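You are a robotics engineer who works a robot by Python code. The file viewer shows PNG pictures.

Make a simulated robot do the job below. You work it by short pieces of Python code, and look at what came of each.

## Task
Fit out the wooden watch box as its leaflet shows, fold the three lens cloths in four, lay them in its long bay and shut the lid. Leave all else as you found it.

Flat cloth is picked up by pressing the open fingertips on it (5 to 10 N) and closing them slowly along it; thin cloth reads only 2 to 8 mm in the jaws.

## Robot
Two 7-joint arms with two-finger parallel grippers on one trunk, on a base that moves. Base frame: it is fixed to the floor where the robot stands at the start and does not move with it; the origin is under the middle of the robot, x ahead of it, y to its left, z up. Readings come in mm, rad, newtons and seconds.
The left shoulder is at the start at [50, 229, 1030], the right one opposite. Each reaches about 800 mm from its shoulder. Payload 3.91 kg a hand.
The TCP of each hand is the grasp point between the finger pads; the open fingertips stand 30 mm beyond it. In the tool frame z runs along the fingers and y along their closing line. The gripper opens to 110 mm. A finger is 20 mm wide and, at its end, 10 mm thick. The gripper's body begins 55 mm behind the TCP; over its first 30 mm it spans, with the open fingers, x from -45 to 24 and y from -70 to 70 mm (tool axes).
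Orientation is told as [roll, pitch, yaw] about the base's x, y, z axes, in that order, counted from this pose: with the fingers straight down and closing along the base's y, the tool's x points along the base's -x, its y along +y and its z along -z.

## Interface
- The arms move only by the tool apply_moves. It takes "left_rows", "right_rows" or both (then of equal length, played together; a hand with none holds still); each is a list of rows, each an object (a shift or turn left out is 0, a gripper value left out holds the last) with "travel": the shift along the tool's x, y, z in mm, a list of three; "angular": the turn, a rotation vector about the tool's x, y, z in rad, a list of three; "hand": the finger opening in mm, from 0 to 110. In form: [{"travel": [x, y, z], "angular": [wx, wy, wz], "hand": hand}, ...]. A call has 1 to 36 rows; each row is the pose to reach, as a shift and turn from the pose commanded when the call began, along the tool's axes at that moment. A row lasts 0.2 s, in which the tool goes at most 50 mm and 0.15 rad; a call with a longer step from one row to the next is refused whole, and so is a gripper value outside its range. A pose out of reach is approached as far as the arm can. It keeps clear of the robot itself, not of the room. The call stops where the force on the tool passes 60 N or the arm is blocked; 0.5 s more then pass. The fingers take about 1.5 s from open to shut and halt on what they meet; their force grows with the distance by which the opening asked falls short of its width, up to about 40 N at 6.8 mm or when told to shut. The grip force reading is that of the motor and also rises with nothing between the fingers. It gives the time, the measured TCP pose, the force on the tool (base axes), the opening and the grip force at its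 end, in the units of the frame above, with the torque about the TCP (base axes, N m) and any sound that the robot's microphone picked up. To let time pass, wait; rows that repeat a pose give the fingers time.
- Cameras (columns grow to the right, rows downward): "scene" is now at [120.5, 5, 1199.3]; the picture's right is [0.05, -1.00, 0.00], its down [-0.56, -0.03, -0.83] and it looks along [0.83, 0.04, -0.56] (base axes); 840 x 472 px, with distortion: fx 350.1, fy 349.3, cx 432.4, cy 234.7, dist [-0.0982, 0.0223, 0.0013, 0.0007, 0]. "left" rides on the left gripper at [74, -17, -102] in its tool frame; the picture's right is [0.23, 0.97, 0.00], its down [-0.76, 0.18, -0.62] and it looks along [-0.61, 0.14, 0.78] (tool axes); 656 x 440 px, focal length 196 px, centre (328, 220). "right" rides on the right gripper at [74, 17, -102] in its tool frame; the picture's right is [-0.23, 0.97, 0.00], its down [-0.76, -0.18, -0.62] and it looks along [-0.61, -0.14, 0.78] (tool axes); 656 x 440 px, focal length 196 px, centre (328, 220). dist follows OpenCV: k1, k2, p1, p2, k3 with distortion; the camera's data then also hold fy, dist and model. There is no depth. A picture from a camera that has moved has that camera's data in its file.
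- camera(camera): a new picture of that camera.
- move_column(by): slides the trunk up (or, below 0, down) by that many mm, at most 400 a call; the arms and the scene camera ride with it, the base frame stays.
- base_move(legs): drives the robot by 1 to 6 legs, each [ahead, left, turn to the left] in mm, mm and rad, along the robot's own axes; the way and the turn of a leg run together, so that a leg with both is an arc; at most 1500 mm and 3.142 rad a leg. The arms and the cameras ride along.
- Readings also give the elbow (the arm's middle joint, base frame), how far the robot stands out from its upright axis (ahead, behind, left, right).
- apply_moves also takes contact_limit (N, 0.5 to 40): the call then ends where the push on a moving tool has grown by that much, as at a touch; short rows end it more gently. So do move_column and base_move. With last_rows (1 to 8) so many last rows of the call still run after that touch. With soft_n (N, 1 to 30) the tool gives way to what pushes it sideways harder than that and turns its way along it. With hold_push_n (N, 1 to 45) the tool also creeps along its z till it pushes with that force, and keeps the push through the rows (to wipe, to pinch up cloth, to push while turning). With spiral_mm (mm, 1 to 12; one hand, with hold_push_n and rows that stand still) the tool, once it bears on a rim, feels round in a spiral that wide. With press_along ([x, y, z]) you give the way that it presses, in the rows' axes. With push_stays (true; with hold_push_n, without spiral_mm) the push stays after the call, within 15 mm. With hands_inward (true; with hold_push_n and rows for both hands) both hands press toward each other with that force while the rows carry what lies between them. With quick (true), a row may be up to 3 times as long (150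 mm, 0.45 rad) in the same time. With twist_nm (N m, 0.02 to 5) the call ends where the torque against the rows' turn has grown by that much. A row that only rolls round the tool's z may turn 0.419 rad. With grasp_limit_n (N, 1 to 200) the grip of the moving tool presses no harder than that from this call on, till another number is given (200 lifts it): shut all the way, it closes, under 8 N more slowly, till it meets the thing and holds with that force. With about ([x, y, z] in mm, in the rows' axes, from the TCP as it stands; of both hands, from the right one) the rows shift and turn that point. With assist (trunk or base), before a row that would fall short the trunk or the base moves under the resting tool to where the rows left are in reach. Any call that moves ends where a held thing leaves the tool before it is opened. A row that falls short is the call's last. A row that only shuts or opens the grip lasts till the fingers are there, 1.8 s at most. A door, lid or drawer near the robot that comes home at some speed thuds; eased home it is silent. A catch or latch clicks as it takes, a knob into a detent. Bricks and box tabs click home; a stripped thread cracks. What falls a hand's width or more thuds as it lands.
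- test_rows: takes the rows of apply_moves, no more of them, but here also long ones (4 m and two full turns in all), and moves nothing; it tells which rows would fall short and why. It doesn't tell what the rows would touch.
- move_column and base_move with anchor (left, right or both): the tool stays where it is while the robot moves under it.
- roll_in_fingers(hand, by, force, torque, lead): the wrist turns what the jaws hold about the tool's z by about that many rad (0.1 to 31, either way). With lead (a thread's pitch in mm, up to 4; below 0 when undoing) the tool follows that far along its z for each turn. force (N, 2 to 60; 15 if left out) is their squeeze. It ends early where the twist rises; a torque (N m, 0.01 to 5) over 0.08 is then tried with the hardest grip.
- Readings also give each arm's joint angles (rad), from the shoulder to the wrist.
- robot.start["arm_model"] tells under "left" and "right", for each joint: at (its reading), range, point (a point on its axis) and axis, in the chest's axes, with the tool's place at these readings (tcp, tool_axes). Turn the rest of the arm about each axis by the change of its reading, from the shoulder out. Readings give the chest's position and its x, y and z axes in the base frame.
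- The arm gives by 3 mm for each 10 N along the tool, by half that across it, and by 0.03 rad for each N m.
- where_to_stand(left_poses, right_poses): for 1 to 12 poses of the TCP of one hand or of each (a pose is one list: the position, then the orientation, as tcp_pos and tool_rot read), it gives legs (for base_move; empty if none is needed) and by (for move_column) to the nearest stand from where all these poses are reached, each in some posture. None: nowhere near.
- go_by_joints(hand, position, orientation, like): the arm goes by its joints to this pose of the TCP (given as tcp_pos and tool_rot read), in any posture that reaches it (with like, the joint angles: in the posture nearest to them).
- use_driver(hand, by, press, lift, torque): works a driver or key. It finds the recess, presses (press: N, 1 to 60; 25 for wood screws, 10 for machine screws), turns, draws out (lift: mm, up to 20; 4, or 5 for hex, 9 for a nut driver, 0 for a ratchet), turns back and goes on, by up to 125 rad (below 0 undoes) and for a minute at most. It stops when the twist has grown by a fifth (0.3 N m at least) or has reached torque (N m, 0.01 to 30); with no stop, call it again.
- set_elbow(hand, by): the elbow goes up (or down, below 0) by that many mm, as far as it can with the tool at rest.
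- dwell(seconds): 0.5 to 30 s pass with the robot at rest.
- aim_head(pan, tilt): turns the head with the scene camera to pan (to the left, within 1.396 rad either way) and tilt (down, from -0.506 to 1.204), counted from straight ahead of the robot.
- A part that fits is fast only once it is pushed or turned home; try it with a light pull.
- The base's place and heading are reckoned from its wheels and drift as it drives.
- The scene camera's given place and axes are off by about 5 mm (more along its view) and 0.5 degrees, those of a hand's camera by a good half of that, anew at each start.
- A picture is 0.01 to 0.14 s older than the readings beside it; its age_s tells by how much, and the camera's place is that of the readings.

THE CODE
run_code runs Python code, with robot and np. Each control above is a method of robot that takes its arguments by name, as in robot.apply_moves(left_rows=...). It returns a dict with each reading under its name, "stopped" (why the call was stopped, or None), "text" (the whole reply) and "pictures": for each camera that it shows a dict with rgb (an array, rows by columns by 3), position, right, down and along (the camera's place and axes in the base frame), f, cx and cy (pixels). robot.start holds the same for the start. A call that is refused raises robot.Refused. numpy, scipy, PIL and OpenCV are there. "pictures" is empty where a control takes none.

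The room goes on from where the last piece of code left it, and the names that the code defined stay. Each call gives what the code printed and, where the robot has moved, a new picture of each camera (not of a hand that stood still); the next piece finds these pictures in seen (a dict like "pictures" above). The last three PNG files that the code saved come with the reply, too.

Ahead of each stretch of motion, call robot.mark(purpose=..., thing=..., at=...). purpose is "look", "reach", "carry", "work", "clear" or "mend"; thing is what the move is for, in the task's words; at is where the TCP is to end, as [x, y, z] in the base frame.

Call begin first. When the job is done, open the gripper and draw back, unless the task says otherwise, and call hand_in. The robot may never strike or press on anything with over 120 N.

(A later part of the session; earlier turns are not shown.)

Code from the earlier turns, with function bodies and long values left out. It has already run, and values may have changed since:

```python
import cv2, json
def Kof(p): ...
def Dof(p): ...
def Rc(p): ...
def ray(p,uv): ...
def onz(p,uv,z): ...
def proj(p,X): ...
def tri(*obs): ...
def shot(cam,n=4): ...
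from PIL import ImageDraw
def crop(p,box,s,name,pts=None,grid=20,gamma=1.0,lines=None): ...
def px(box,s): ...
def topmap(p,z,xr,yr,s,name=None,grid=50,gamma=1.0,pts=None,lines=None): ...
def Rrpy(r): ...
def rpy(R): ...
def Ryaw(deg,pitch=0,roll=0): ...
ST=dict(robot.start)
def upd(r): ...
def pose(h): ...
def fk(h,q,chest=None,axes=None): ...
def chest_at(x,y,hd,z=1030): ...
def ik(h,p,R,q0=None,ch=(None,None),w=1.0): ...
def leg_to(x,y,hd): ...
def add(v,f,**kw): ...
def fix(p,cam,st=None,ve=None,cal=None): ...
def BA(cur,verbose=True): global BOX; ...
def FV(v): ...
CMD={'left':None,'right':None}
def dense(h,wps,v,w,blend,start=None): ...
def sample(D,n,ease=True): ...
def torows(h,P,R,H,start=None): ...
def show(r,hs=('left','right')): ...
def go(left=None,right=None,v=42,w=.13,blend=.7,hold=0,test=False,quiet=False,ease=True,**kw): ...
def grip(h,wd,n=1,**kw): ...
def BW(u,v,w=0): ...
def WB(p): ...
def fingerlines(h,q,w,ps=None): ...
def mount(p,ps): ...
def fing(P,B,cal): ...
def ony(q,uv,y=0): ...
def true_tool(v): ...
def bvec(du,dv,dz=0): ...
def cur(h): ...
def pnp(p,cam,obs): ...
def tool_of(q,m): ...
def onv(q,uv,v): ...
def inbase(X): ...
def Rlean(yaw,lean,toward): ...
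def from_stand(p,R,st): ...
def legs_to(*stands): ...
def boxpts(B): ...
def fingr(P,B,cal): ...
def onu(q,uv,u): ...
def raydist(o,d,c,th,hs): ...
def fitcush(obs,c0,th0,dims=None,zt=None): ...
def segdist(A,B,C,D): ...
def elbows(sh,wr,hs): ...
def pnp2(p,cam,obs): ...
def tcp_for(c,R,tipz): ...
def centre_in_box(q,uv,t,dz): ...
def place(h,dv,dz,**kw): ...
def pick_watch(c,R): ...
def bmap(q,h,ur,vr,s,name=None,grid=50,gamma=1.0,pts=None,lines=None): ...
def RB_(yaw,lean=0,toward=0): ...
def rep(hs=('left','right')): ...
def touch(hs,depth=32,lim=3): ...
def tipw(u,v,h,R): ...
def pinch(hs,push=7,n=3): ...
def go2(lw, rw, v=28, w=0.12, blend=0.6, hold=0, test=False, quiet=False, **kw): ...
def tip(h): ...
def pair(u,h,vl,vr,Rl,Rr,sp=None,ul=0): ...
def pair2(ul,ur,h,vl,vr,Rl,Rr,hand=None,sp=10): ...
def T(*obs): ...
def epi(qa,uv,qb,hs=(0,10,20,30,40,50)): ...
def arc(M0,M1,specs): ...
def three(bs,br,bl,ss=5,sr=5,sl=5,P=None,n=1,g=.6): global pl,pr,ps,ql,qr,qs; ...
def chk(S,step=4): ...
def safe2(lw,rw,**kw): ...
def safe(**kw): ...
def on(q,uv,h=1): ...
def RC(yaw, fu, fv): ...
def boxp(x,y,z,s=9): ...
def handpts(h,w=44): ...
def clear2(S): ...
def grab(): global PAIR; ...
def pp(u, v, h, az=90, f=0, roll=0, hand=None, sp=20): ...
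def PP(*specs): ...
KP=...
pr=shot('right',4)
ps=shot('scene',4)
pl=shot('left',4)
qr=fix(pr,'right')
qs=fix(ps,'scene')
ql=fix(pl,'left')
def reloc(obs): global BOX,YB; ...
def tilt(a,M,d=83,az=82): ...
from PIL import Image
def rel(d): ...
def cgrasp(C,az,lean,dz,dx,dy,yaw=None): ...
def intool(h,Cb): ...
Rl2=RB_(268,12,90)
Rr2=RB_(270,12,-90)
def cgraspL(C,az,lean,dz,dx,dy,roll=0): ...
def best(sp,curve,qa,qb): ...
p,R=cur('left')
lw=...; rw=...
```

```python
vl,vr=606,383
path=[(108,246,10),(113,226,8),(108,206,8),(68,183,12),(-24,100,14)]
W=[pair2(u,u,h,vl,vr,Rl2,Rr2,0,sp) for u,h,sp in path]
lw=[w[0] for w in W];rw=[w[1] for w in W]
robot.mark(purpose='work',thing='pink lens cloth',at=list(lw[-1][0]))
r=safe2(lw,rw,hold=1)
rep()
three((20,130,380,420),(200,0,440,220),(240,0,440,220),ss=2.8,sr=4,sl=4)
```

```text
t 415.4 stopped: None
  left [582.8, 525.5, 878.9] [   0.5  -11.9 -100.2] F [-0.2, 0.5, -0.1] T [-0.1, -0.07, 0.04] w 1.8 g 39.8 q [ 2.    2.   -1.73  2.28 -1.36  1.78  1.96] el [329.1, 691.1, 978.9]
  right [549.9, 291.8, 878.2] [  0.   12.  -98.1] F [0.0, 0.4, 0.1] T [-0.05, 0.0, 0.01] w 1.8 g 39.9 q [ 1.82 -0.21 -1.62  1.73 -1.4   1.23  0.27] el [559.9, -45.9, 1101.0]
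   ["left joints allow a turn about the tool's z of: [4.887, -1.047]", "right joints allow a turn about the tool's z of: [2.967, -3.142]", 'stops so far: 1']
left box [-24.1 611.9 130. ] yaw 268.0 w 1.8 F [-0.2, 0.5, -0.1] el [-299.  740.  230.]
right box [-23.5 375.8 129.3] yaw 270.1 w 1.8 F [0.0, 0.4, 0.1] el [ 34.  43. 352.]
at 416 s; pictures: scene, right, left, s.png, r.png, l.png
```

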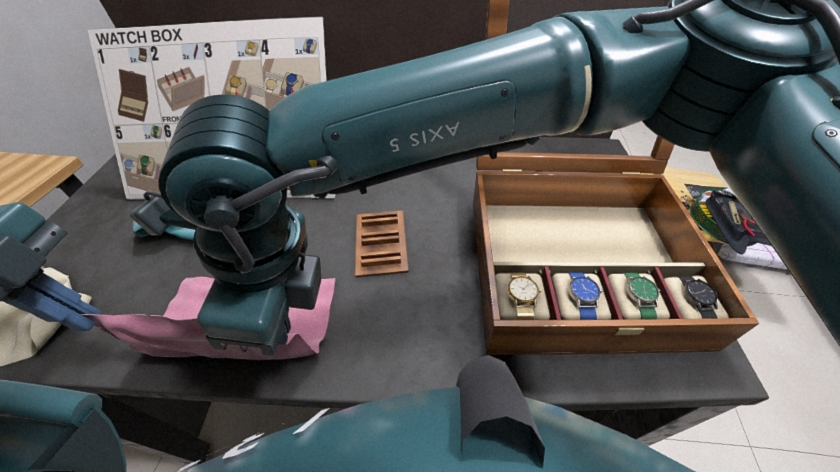

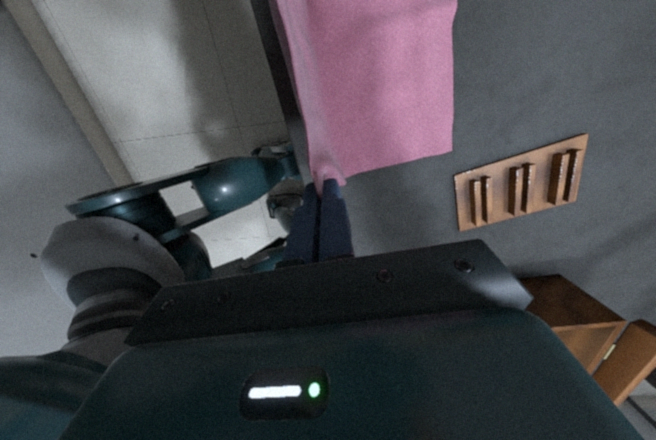

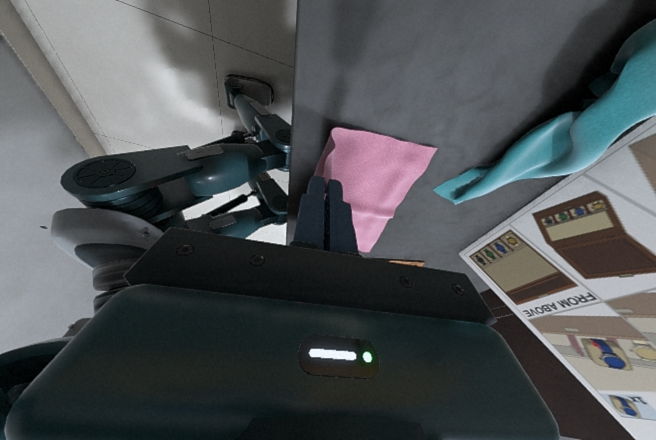

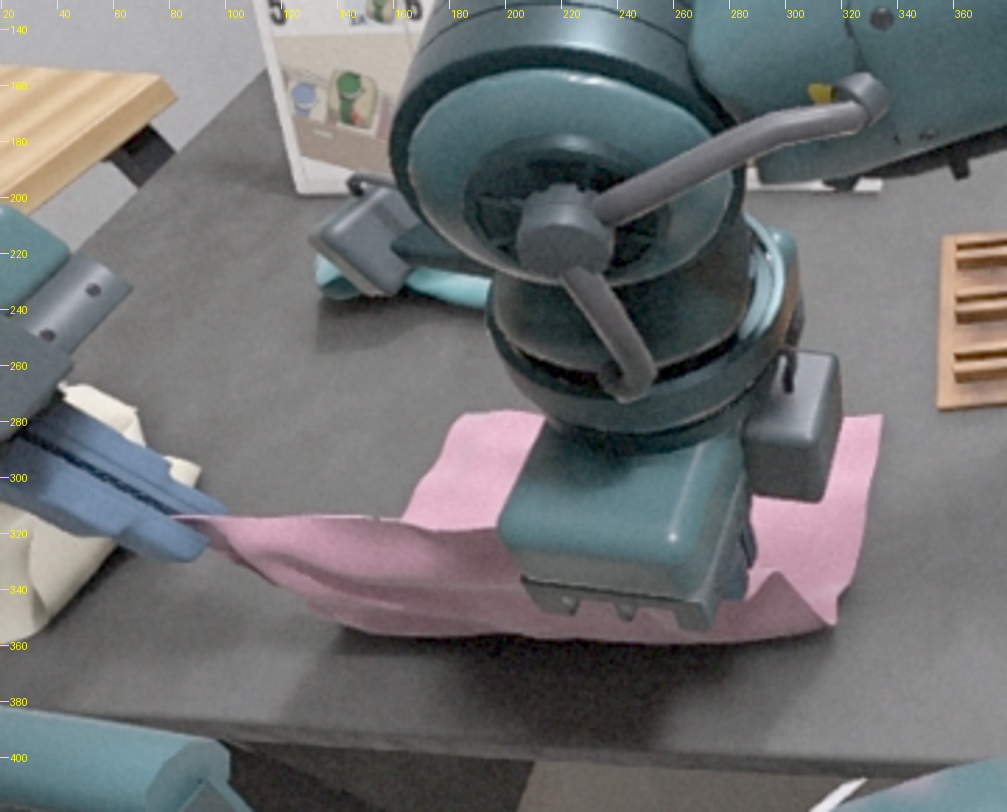

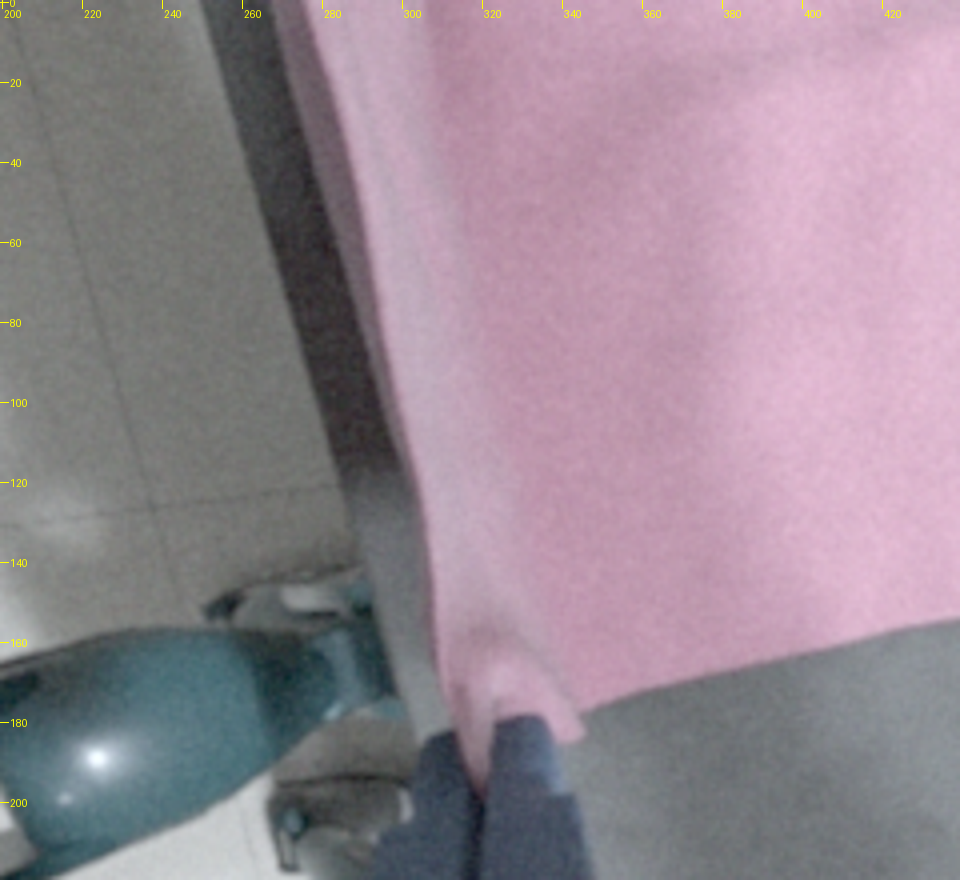

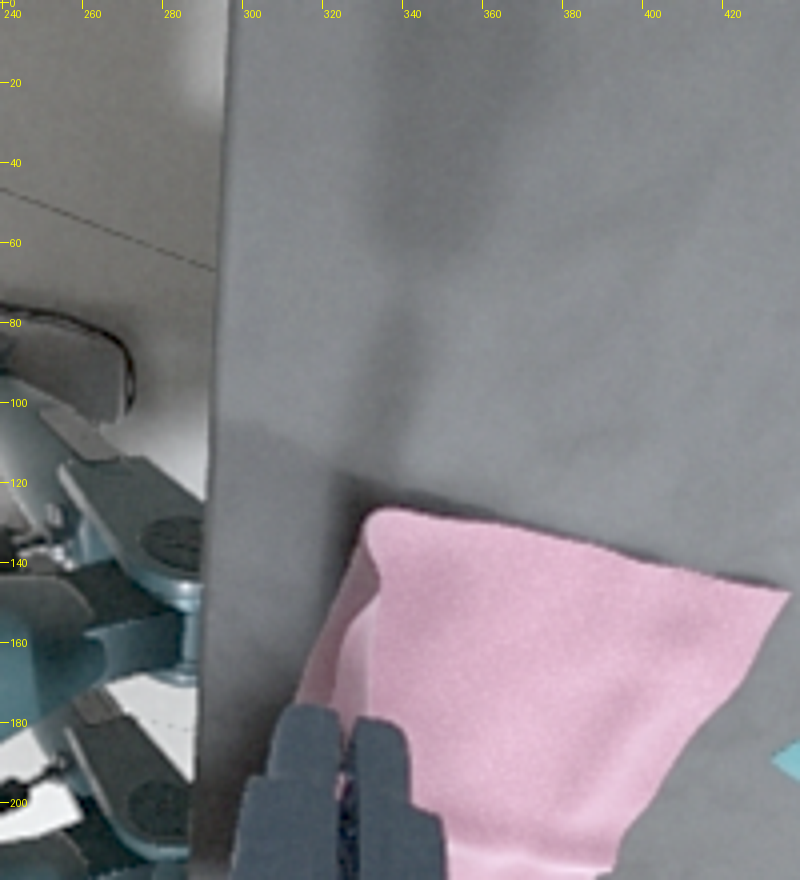

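```python
print('L corner',on(ql,(437,148),3),on(qs,(185,277),3),'mid',on(ql,(394,215),3),'R corner',on(qr,(451,152),3),on(qs,(335,278),3),on(ql,(368,253),3),on(qr,(456,2),3))
print('sides',on(ql,(340,127),3),on(qr,(345,177),3))
def tbl(name,u0=-70,u1=200,v0=330,v1=660,s=3,cams=('s',),h=3):
    ims=[]
    for c in cams:
        q={'s':qs,'l':ql,'r':qr}[c];P={'s':ps,'l':pl,'r':pr}[c]
        U,V=np.meshgrid(np.arange(u1,u0,-1/s),np.arange(v1,v0,-1/s),indexing='ij')
        o=BW(0,0,h);X=o+U.reshape(-1,1)*bvec(1,0)+V.reshape(-1,1)*bvec(0,1)
        uv=proj(q,X).astype(np.float32).reshape(*U.shape,2)
        im=cv2.remap(P['rgb'],uv[...,0],uv[...,1],cv2.INTER_CUBIC);im=(255*(im/255.)**.75).astype(np.uint8)
        im=Image.fromarray(im);d=ImageDraw.Draw(im)
        for u in range(-(-u0//20)*20,u1,20): d.text((2,(u1-u)*s-5),str(u),fill=(255,255,0));d.line([(24,(u1-u)*s),(30,(u1-u)*s)],fill=(255,255,0))
        for v in range(-(-v0//20)*20,v1,20): d.text(((v1-v)*s-8,8),str(v),fill=(255,255,0));d.line([((v1-v)*s,0),((v1-v)*s,7)],fill=(255,255,0))
        ims.append(np.array(im))
    Image.fromarray(np.concatenate(ims,0)).save(name)
from PIL import ImageDraw
tbl('t.png',-40,160,340,660,2.5,('l','r'))
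```

```text
L corner [104.  608.5   3. ] [106.1 610.2   3. ] mid [108. 489.   3.] R corner [111.7 366.8   3. ] [110.4 372.1   3. ] [108.8 364.7   3. ] [110.2 490.9   3. ]
sides [-11.  608.8   3. ] [ -8.8 364.1   3. ]
at 416 s; pictures: t.png
```

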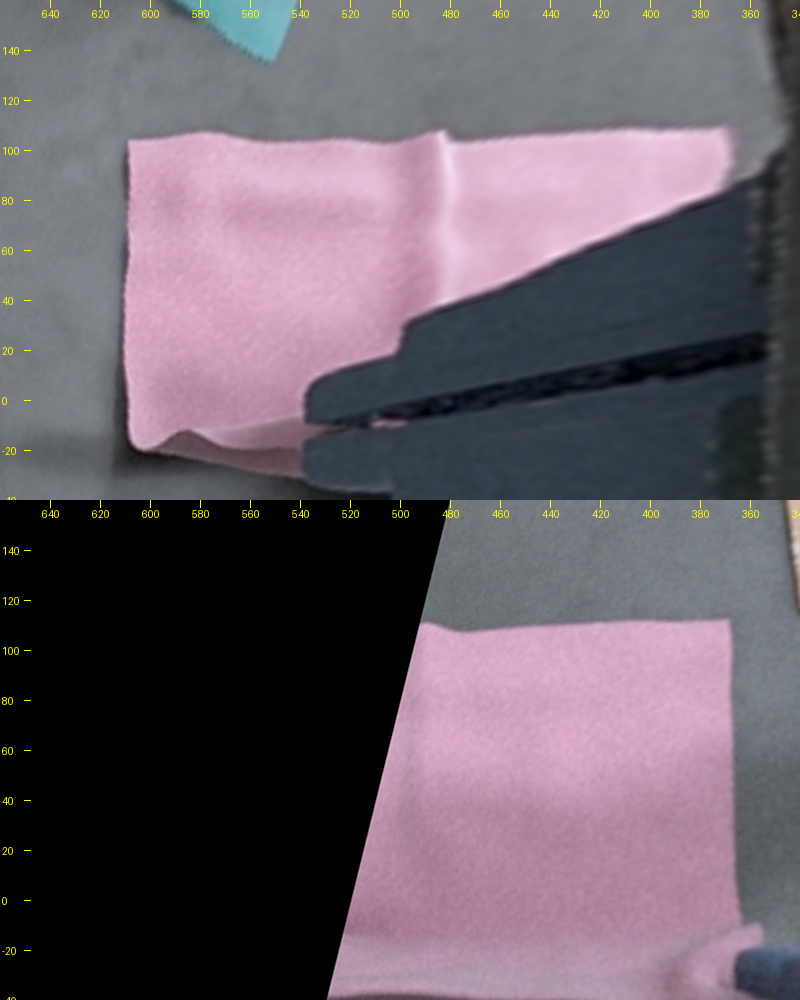

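```python
def foldrows(specs):
    lw=[];rw=[]
    for ul,ur,h,f,vl_,vr_,sp in specs:
        a,b=pair2(ul,ur,h,vl_,vr_,RC(268,f,12),RC(270,f,-12),0,sp);lw.append(a);rw.append(b)
    return lw,rw
lw,rw=foldrows([(1,3,93,5,603,380,12),(38,42,68,12,601,378,12),(67,72,36,19,600,377,10),(83,89,13,22,600,377,7)])
robot.mark(purpose='work',thing='pink lens cloth',at=list(lw[-1][0]))
r=safe2(lw,rw,hold=1)
rep()
three((120,200,380,380),(180,0,480,260),(200,40,480,280),ss=3.8,sr=3.4,sl=3.6)
```

```text
t 419.4 stopped: None
  left [699.8, 503.1, 790.0] [-22.  -12.5 -97.5] F [0.1, 0.2, 0.4] T [-0.05, -0.06, 0.02] w 1.8 g 39.8 q [ 1.71  1.35 -1.95  1.65 -1.23  1.62  1.88] el [511.9, 658.2, 1033.0]
  right [671.6, 268.9, 789.5] [ -22.2   11.6 -100.2] F [-0.4, 0.3, 0.1] T [-0.04, -0.06, -0.06] w 1.8 g 39.7 q [ 1.47 -0.28 -1.66  0.97 -1.18  1.43 -0.46] el [565.1, -22.8, 996.1]
   ["left joints allow a turn about the tool's z of: [4.887, -1.047]", "right joints allow a turn about the tool's z of: [3.665, -2.443]", 'stops so far: 1']
left box [ 94.8 606.3  41.1] yaw 270.7 w 1.8 F [0.1, 0.2, 0.4] el [-113.  733.  284.]
right box [100.2 370.5  40.6] yaw 268.0 w 1.8 F [-0.4, 0.3, 0.1] el [ 36.  67. 247.]
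at 419 s; pictures: scene, right, left, s.png, r.png, l.png
```

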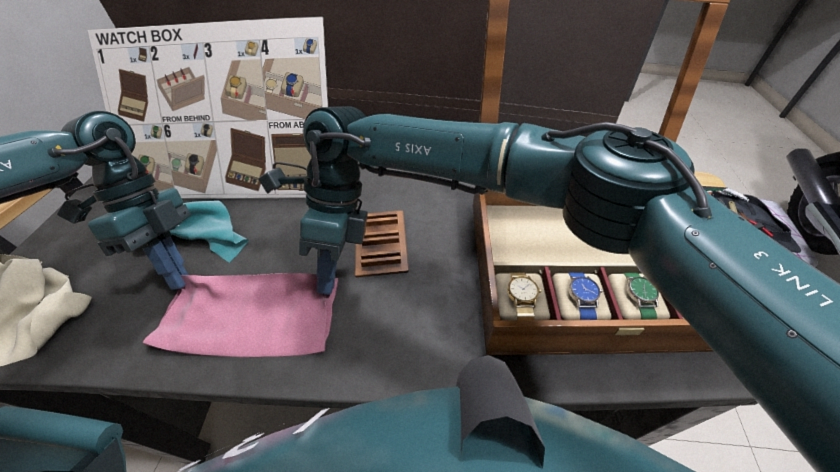

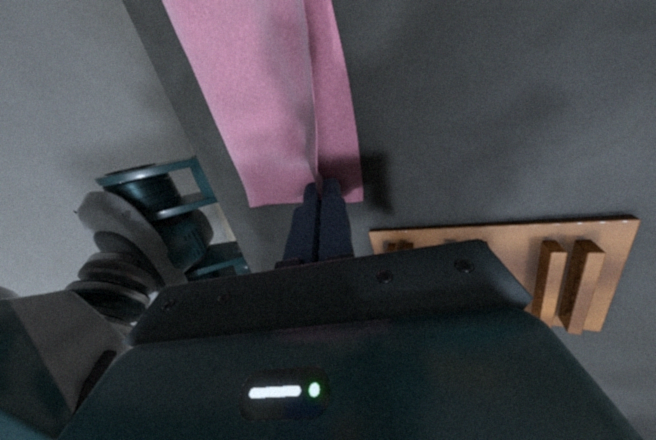

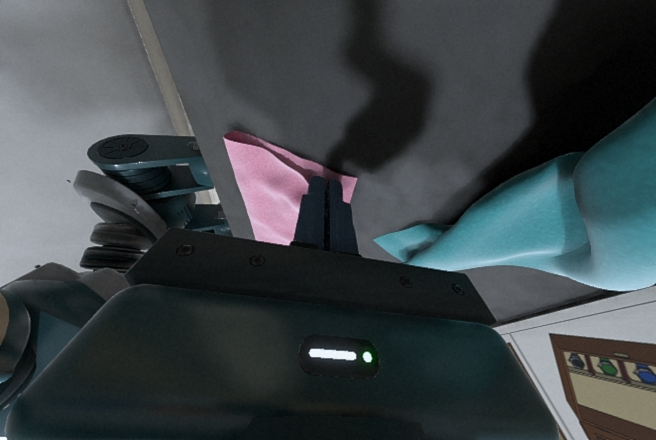

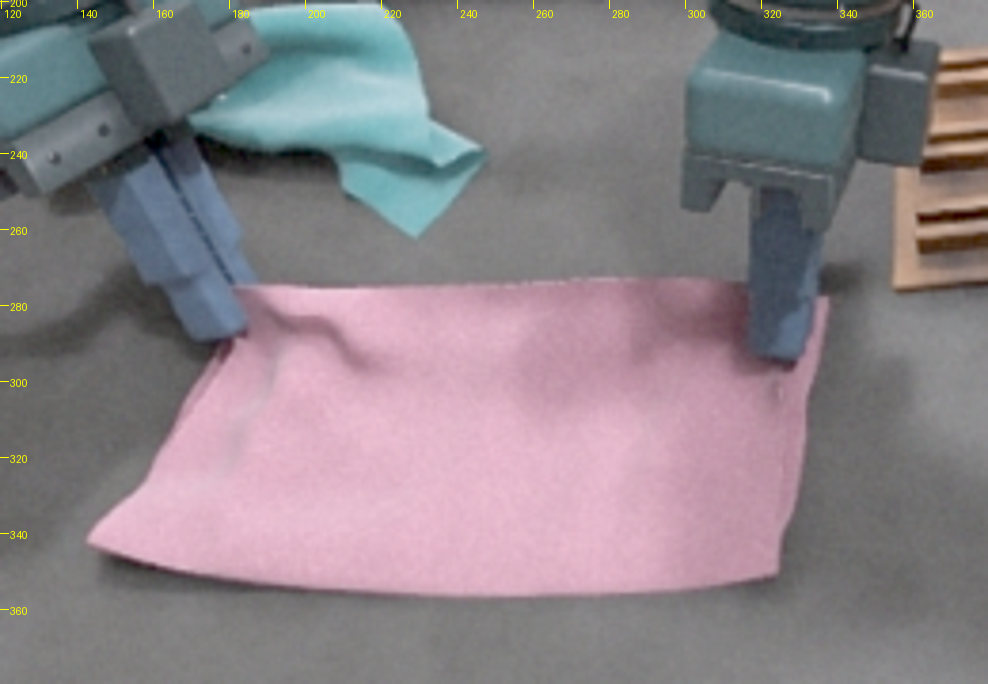

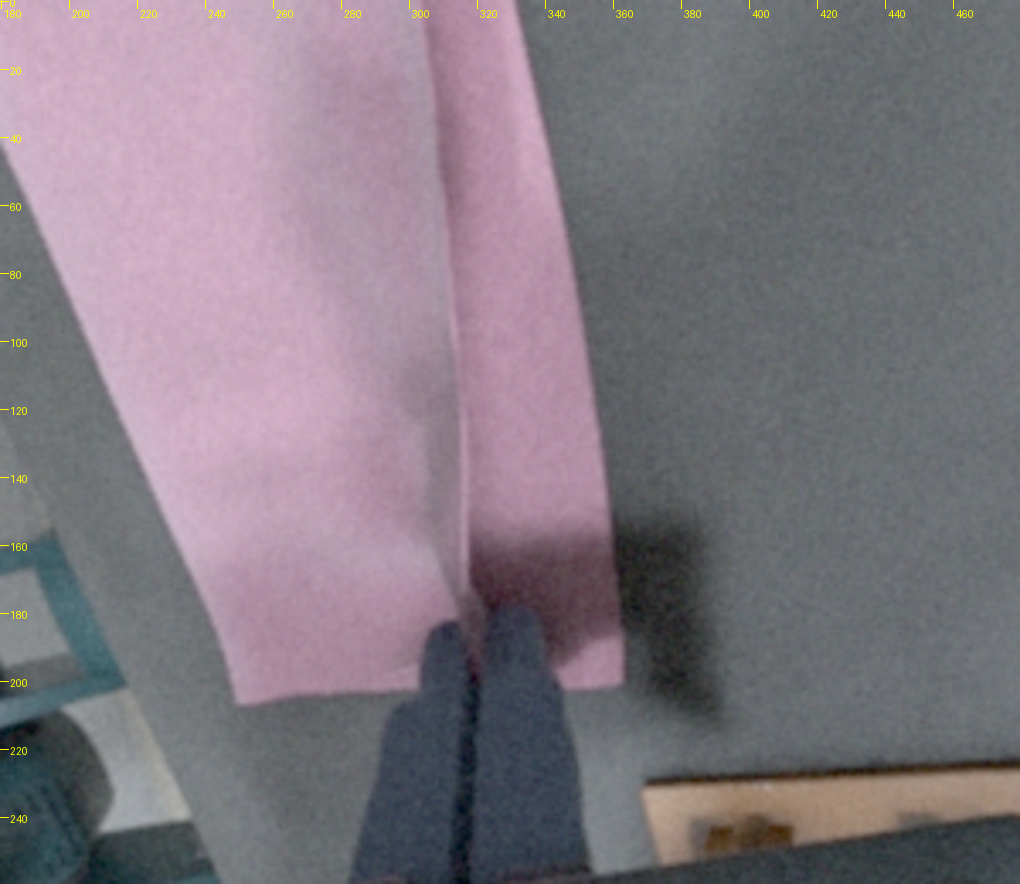

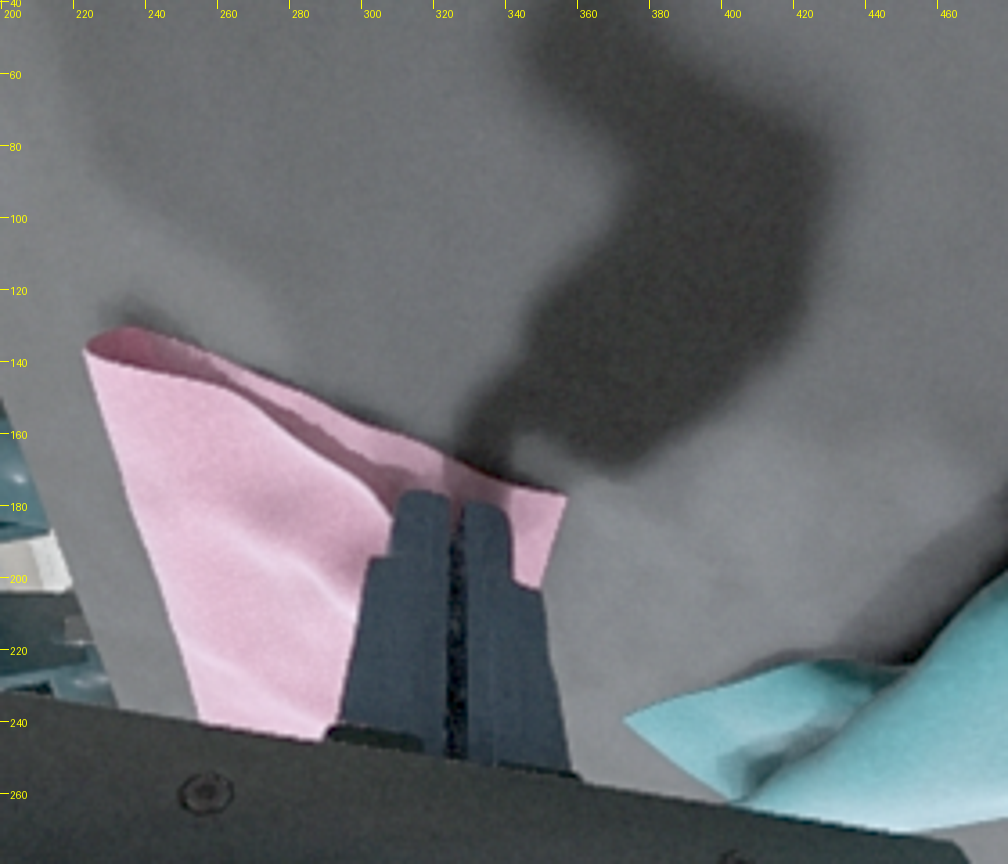

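```python
Rlf=RC(268,22,12);Rrf=RC(270,22,-12)
lw=[(tipw(83,600,13.5,Rlf),Rlf,16,8),(tipw(101,610,25,Rlf),Rlf,16,9),(tipw(108,612,60,Rlf),Rlf,20,18)]
rw=[(tipw(89,377,13.5,Rrf),Rrf,16,8),(tipw(107,371,28,Rrf),Rrf,16,9),(tipw(112,368,62,Rrf),Rrf,20,18)]
robot.mark(purpose='clear',thing='pink lens cloth',at=list(lw[-1][0]))
r=go2([lw[0]],[rw[0]],hold=2,quiet=True)
r=safe2(lw[1:],rw[1:])
three(None,None,None,n=3)
tbl('t.png',-50,150,340,660,3,('s',))
RL=RB_(180,17,0);RR=RB_(180,21,180)
S=go2([(tipw(105,560,75,RB_(225,20,20)),RB_(225,20,20),50,20),(tipw(92,488,40,RL),RL,80,20),(tipw(92,488,3,RL),RL,80,20)],[(tipw(30,410,75,RB_(225,14,220)),RB_(225,14,220),50,20),(tipw(5,488,40,RR),RR,80,20),(tipw(5,488,3,RR),RR,80,20)],test=True);chk(S);print(clear2(S))
```

```text
t 422.0 stopped: None
  left [725.7, 511.1, 836.5] [-22.  -12.5 -97.5] F [-0.3, 0.6, 0.3] T [-0.08, -0.05, 0.03] w 20.7 g 0.0 q [ 1.81  1.3  -1.93  1.54 -1.19  1.74  1.85] el [523.9, 650.0, 1047.1]
  right [692.8, 256.2, 839.2] [ -22.1   11.7 -100.3] F [-0.4, 0.6, 0.4] T [-0.08, -0.04, -0.06] w 19.4 g 0.1 q [ 1.55 -0.28 -1.61  0.9  -1.14  1.53 -0.5 ] el [566.0, -24.0, 1023.1]
   ["left joints allow a turn about the tool's z of: [4.887, -1.047]", "right joints allow a turn about the tool's z of: [3.665, -2.443]", 'stops so far: 1']
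18 rows; right hand would fall short: row 11, 12, 13, 14, 15, 16, 17, 18 (row 11: joint 2 at its end (1 is at the shoulder); short by 13.0 mm and 0.105 rad; no clear posture reaches the last pose from here; it does with the base 0.0 mm ahead and 100.0 to the left; it does with the tool turned by [0.489, -0.07, 0.192] rad about the base axes; with assist the robot looks for a place from which the rows are in reach)
left 0 [108. 608.  61.] [ 1.81  1.3  -1.93  1.55 -1.19  1.74  1.81] 0.0 [-100.  726.  298.]
left 4 [106. 583.  69.] [ 1.82  1.29 -1.9   1.66 -1.22  1.73  1.56] 0.0 [-95. 724. 301.]
left 8 [104. 554.  72.] [ 1.82  1.26 -1.88  1.76 -1.24  1.71  1.29] 0.0 [-88. 721. 303.]
left 12 [ 96. 512.  52.] [ 1.76  1.18 -1.87  1.86 -1.29  1.64  1.01] 0.0 [-66. 709. 302.]
left 16 [ 92. 488.  11.] [ 1.68  1.11 -1.9   1.9  -1.38  1.53  0.84] 0.0 [-47. 698. 292.]
left -1 [ 92. 488.   3.] [ 1.67  1.11 -1.91  1.9  -1.39  1.51  0.84] 0.0 [-46. 697. 289.]
right 0 [106. 371.  63.] [ 1.56 -0.26 -1.61  0.98 -1.15  1.47 -0.39] 0.0 [ 39.  59. 276.]
right 4 [ 65. 394.  69.] [ 1.69 -0.21 -1.68  1.4  -1.37  1.23  0.38] 0.0 [ 41.  45. 313.]
right 8 [ 28. 417.  72.] [ 1.83 -0.37 -1.73  1.53 -1.55  1.23  1.11] 0.0 [ 21.  93. 350.]
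right 12 [ 14. 462.  52.] [ 1.44 -0.38 -1.57  1.57 -2.03  1.49  1.58] 44.4 [ 26.  96. 244.]
right 16 [  5. 488.  11.] [ 1.16 -0.38 -1.57  1.57 -2.33  1.55  1.76] 73.0 [  5.  97. 170.]
right -1 [  5. 488.   3.] [ 1.12 -0.38 -1.57  1.56 -2.37  1.56  1.75] 72.4 [  0.  98. 159.]
sep [237, 225, 214, 203, 193, 184, 177, 169, 156, 139, 122, 108, 96, 89, 87, 87, 87, 87]
[138, 127, 116, 107, 100, 93, 88, 83, 73, 60, 48, 38, 32, 29, 30, 30, 30, 30]
at 422 s; pictures: scene, right, left, t.png
```

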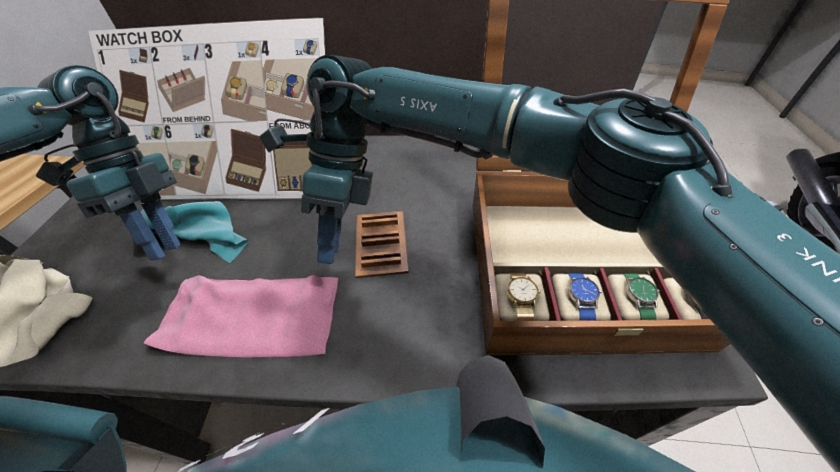

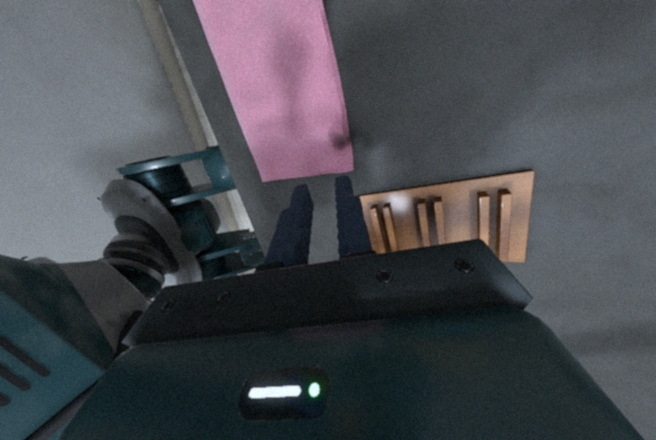

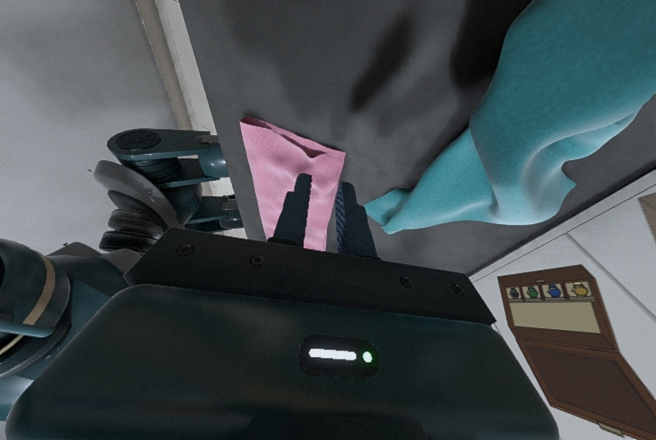

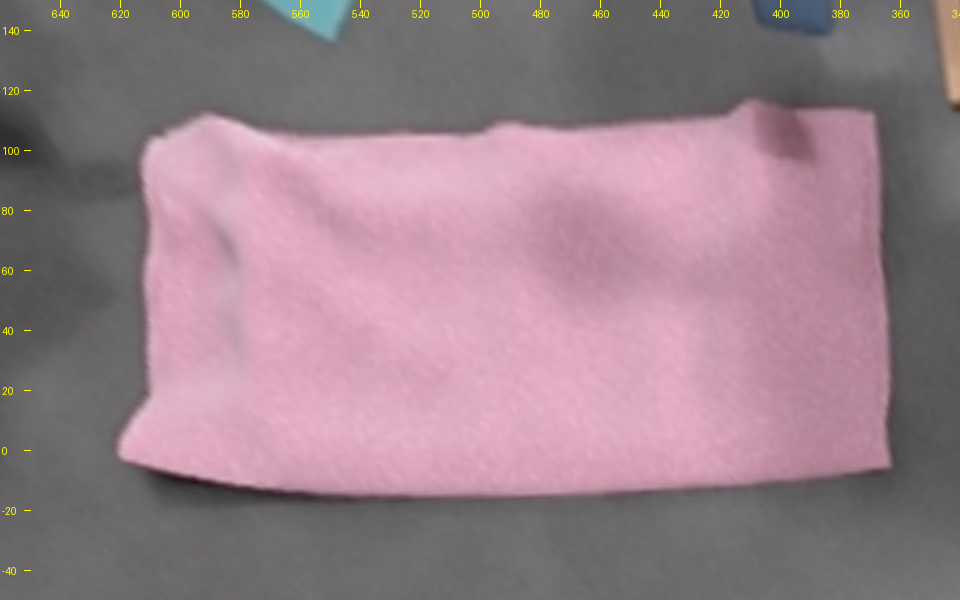

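```python
print(KP)
print({k:ST[k] for k in ST if 'robot' in k or 'trunk' in k or 'chest' in k})
robot.mark(purpose='reach',thing='pink lens cloth',at=list(tipw(5,488,3,RR)))
r=upd(robot.base_move(legs=[[8,115,0]]));CMD['left']=CMD['right']=None;show(r)
rep()
three(None,None,None,n=3)
tbl('t.png',-50,150,340,660,3,('s',))
```

```text
{'FLt': array([  0.   , 157.967,  76.002]), 'FRt': array([   0.   , -157.967,   76.002]), 'FLb': array([  0.   , 157.967,   0.   ]), 'FRb': array([   0.   , -157.967,    0.   ]), 'BLt': array([274.833, 157.967,  76.002]), 'BRt': array([ 274.833, -157.967,   76.002]), 'wL': array([100.589, 150.139,  58.442]), 'wR': array([ 100.589, -150.139,   58.442]), 'fBL': array([267.004, 150.139,   7.709]), 'fBR': array([ 267.004, -150.139,    7.709]), 'r1l': array([95.228, 81.933, 48.889]), 'r1r': array([95.228, 70.289, 48.889]), 'r2l': array([95.228,  5.822, 48.889]), 'r2r': array([95.228, -5.822, 48.889]), 'r3l': array([ 95.228, -70.289,  48.889]), 'r3r': array([ 95.228, -81.933,  48.889]), 'iFLt': array([  7.829, 150.139,  76.002]), 'iFRt': array([   7.829, -150.139,   76.002]), 'fFL': array([  7.829, 150.139,   7.709]), 'fFR': array([   7.829, -150.139,    7.709]), 'wLf': array([ 97.589, 150.139,  58.442]), 'wLb': array([103.589, 150.139,  58.442]), 'wRf': array([  97.589, -150.139,   58.442]), 'wRb': array([ 103.589, -150.139,   58.442]), 'wLbf': array([103.589, 150.139,   7.709]), 'wRbf': array([ 103.589, -150.139,    7.709]), 'BLb': array([274.833, 157.967,   0.   ]), 'BRb': array([ 274.833, -157.967,    0.   ]), 'rkFR': array([127.572, 263.352,   3.987]), 'rkFL': array([116.291, 342.615,   4.345]), 'rkBR': array([255.51 , 281.027,   4.797]), 'leaf': array([289.556, 409.47 ,   1.731]), 'tFR': array([ -61.907, -192.455,   -0.684]), 'lidL': array([334.099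, 156.95 , 346.371]), 'lidR': array([ 336.457, -157.865,  346.04 ]), 'teal': array([139.764, 549.869,   0.759]), 'tFL': array([-59.963, 969.411,  -0.46 ])}
{'trunk travel left (down, up)': [-248.0, 255.0], 'robot x, y, heading': [257.8, 174.7, -0.229], 'chest position': [260.8, 174.1, 1030.2], 'chest axes': [[0.9741, -0.2262, 0.0], [0.2262, 0.9741, 0.0], [0.0, 0.0, 1.0]]}
t 423.8 stopped: None
  left [761.7, 622.8, 836.9] [-22.  -12.5 -97.6] F [0.0, 0.2, 0.6] T [-0.04, -0.03, 0.0] w 20.7 g 0.0 q [ 1.81  1.3  -1.93  1.54 -1.19  1.74  1.85] el [560.0, 762.0, 1047.2]
  right [728.2, 368.3, 838.8] [ -22.1   11.7 -100.4] F [-0.6, 0.5, 0.5] T [-0.07, -0.06, -0.07] w 19.4 g 0.1 q [ 1.55 -0.28 -1.61  0.9  -1.14  1.53 -0.5 ] el [600.9, 89.0, 1022.2]
   ['stops so far: 1']
left box [139.1 733.6  88. ] yaw 270.5 w 20.7 F [0.0, 0.2, 0.6] el [-80. 843. 298.]
right box [142.1 476.9  89.9] yaw 267.8 w 19.4 F [-0.6, 0.5, 0.5] el [ 56. 182. 273.]
at 424 s; pictures: scene, right, left, t.png
```

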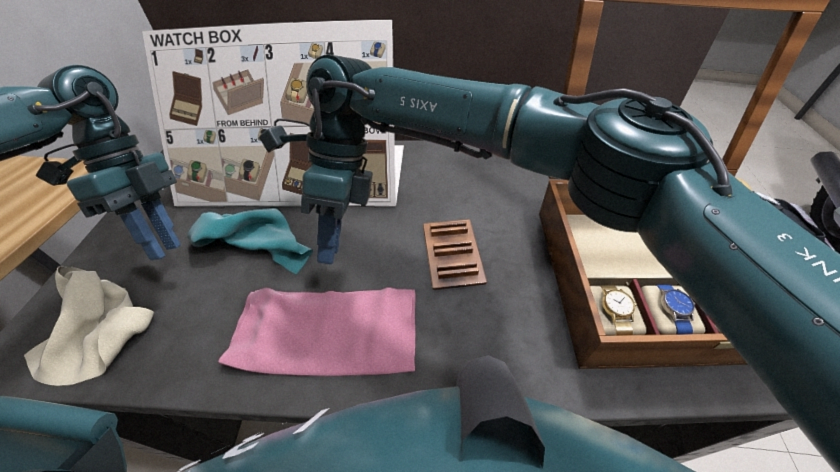

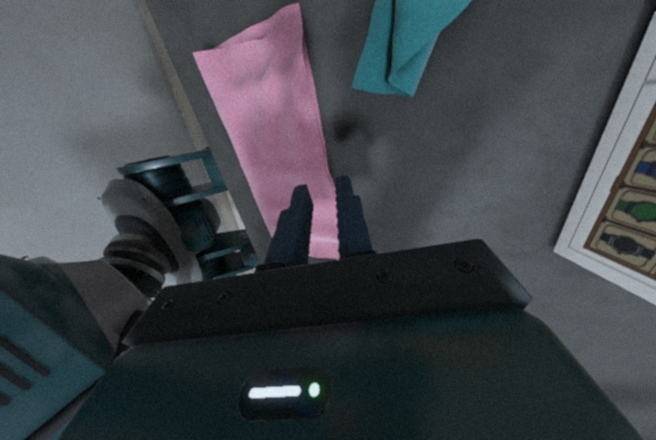

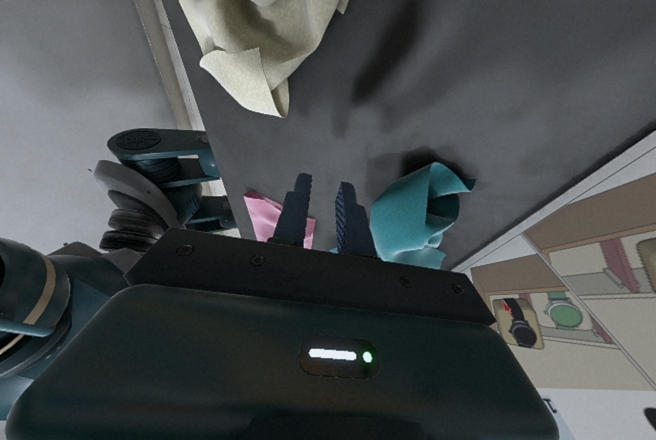

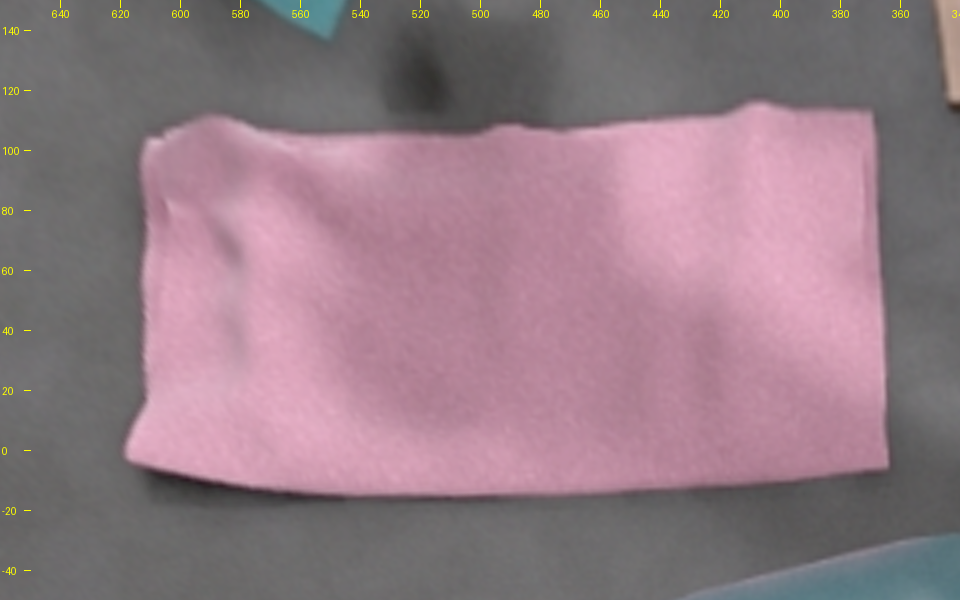

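```python
RL=RB_(180,17,0);RR=RB_(180,21,180)
lw=[(tipw(108,590,72,RB_(222,20,20)),RB_(222,20,20),55,26),(tipw(89,488.5,40,RL),RL,80,22),(tipw(88,488.5,18,RL),RL,80,14)]
rw=[(tipw(40,475,65,RB_(222,12,215)),RB_(222,12,215),55,26),(tipw(2,488.5,40,RR),RR,80,22),(tipw(3,488.5,18,RR),RR,80,14)]
S=go2(lw,rw,test=True);chk(S,6);print(clear2(S))
robot.mark(purpose='reach',thing='pink lens cloth',at=list(tipw(88,488.5,3,RL)))
if min(clear2(S))>15: r=safe2(lw,rw)
rep()
```

```text
18 rows; every row is in reach
left 0 [127. 719.  62.] [ 1.81  1.3  -1.93  1.57 -1.19  1.74  1.83] 0.0 [-79. 842. 298.]
left 6 [112. 622.  69.] [ 1.8   1.21 -1.87  1.84 -1.19  1.64  1.62] 0.0 [-53. 829. 305.]
left 12 [ 96. 528.  52.] [ 1.73  0.98 -1.83  1.97 -1.24  1.54  1.32] 0.0 [  5. 787. 306.]
left -1 [ 88. 488.  18.] [ 1.65  0.84 -1.84  1.98 -1.33  1.46  1.18] 0.0 [ 34. 757. 293.]
right 0 [125. 483.  63.] [ 1.56 -0.24 -1.62  1.   -1.15  1.48 -0.39] 0.0 [ 59. 171. 277.]
right 6 [ 61. 478.  64.] [ 1.7  -0.15 -1.68  1.64 -1.53  1.26  0.77] 0.0 [ 62. 140. 319.]
right 12 [ 17. 484.  50.] [ 1.76 -0.33 -1.74  1.77 -1.74  1.39  1.76] 0.0 [ 48. 195. 333.]
right -1 [  3. 489.  18.] [ 1.38 -0.38 -1.67  1.73 -2.08  1.73  2.01] 0.0 [ 41. 212. 227.]
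sep [236, 220, 205, 191, 177, 164, 153, 142, 132, 120, 108, 98, 90, 86, 86, 86, 85, 85]
[136, 121, 106, 92, 80, 68, 59, 52, 45, 37, 31, 27, 24, 25, 28, 29, 29, 29]
t 427.9 stopped: None
  left [685.1, 386.5, 795.3] [ -0.1 -17.  171.7] F [0.2, 0.0, -0.2] T [0.0, 0.04, -0.01] w 80.3 g 0.0 q [ 1.66  0.84 -1.86  1.98 -1.33  1.45  1.18] el [661.9, 660.0, 1044.9]
  right [581.1, 401.5, 794.7] [  0.2  21.  171.9] F [0.5, -0.1, 0.1] T [0.0, 0.09, 0.0] w 80.3 g 0.1 q [ 1.59 -0.41 -1.77  1.73 -1.91  1.55  2.09] el [593.9, 128.9, 1033.1]
   ["left joints allow a turn about the tool's z of: [4.189, -2.094]", "right joints allow a turn about the tool's z of: [1.047, -5.061]", 'stops so far: 1']
left box [ 96.9 488.8  46.4] yaw 179.9 w 80.3 F [0.2, 0.0, -0.2] el [ 35. 756. 296.]
right box [ -8.2 488.9  45.8] yaw 180.1 w 80.3 F [0.5, -0.1, 0.1] el [ 43. 221. 284.]
at 428 s; pictures: scene, right, left
```

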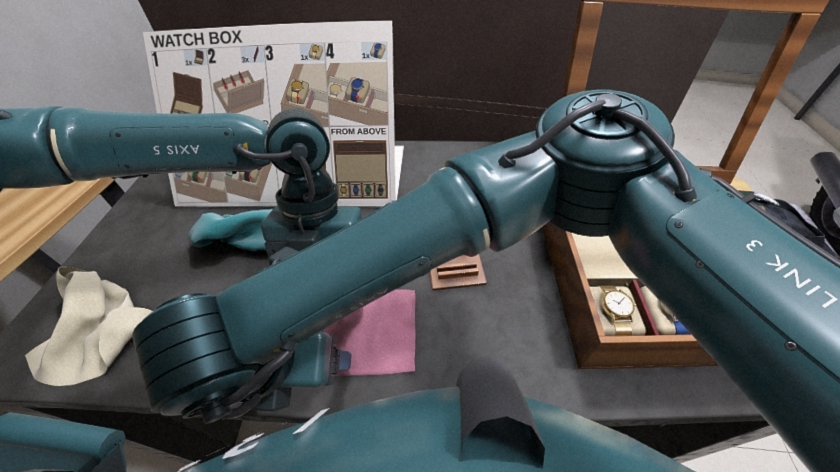

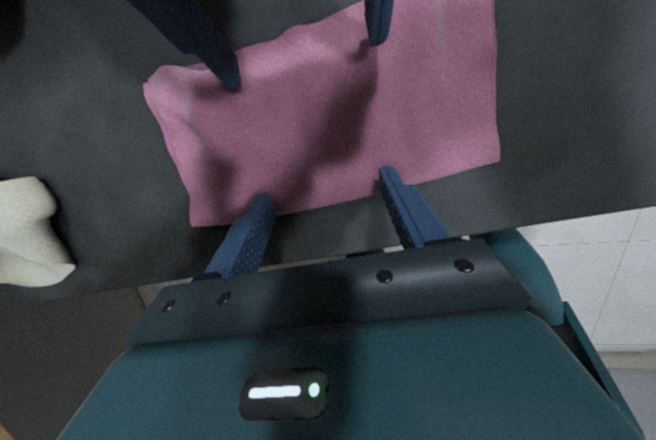

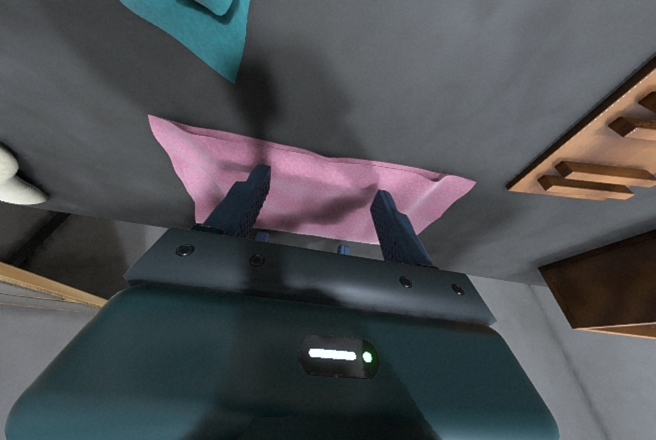

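```python
three(None,None,None,n=2)
a,b=on(ql,(148,115),2),on(ql,(476,182),2);print(a,b,(a+b)/2,on(ql,(325,157),3))
a,b=on(qr,(192,226),6),on(qr,(500,161),4);print(a,b,(a+b)/2,on(qr,(330,204),5))
```

```text
[106.1 609.6   2. ] [113.3 369.7   2. ] [109.7  489.65   2.  ] [105.5 490.9   3. ]
[ -6.5 612.9   6. ] [ -5.1 360.2   4. ] [ -5.8  486.55   5.  ] [-11.6 487.7   5. ]
at 428 s; pictures: none, as the robot has not moved
```

```python
robot.mark(purpose='work',thing='pink lens cloth',at=list(tipw(88,488.5,3,RL)))
touch(['left','right'],depth=20,lim=3)
pinch(['left','right'],push=7,n=7)
three(None,(180,0,480,280),(200,80,460,280),sr=3.4,sl=4,n=2)
```

```text
touch: stopped in row 5 (right hand): the force on the tool changed by as much as was asked; the commanded pose now lies on the row's line, as far along as the tool got
left box [ 96.7 488.8  33.7] yaw 179.9 w 80.3 F [0.4, 0.2, 1.4] el [ 36. 755. 291.]
right box [ -8.4 488.6  33.5] yaw 180.1 w 80.3 F [-0.5, 0.1, 1.2] el [ 43. 219. 269.]
t 439.2 stopped: None
  left [684.1, 385.9, 782.4] [  0.  -16.8 171.7] F [-0.5, -1.2, 6.3] T [-0.04, 0.04, 0.0] w 3.7 g 7.7 q [ 1.62  0.83 -1.87  1.98 -1.36  1.43  1.18] el [662.9, 658.9, 1040.0]
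  right [581.9, 401.9, 782.1] [ -0.2  21.4 171.6] F [0.0, 1.5, 7.3] T [0.04, -0.08, -0.01] w 8.8 g 27.1 q [ 1.53 -0.41 -1.79  1.72 -1.97  1.56  2.09] el [594.0, 128.1, 1017.8]
   ["left joints allow a turn about the tool's z of: [4.189, -1.92]", "right joints allow a turn about the tool's z of: [1.222, -5.061]", 'stops so far: 1']
left box [ 96.  488.1  33.5] yaw 179.9 w 3.7 F [-0.5, -1.2, 6.3] el [ 36. 755. 291.]
right box [ -7.5 489.4  33.2] yaw 179.8 w 8.8 F [0.0, 1.5, 7.3] el [ 43. 220. 269.]
at 439 s; pictures: scene, right, left, r.png, l.png
```

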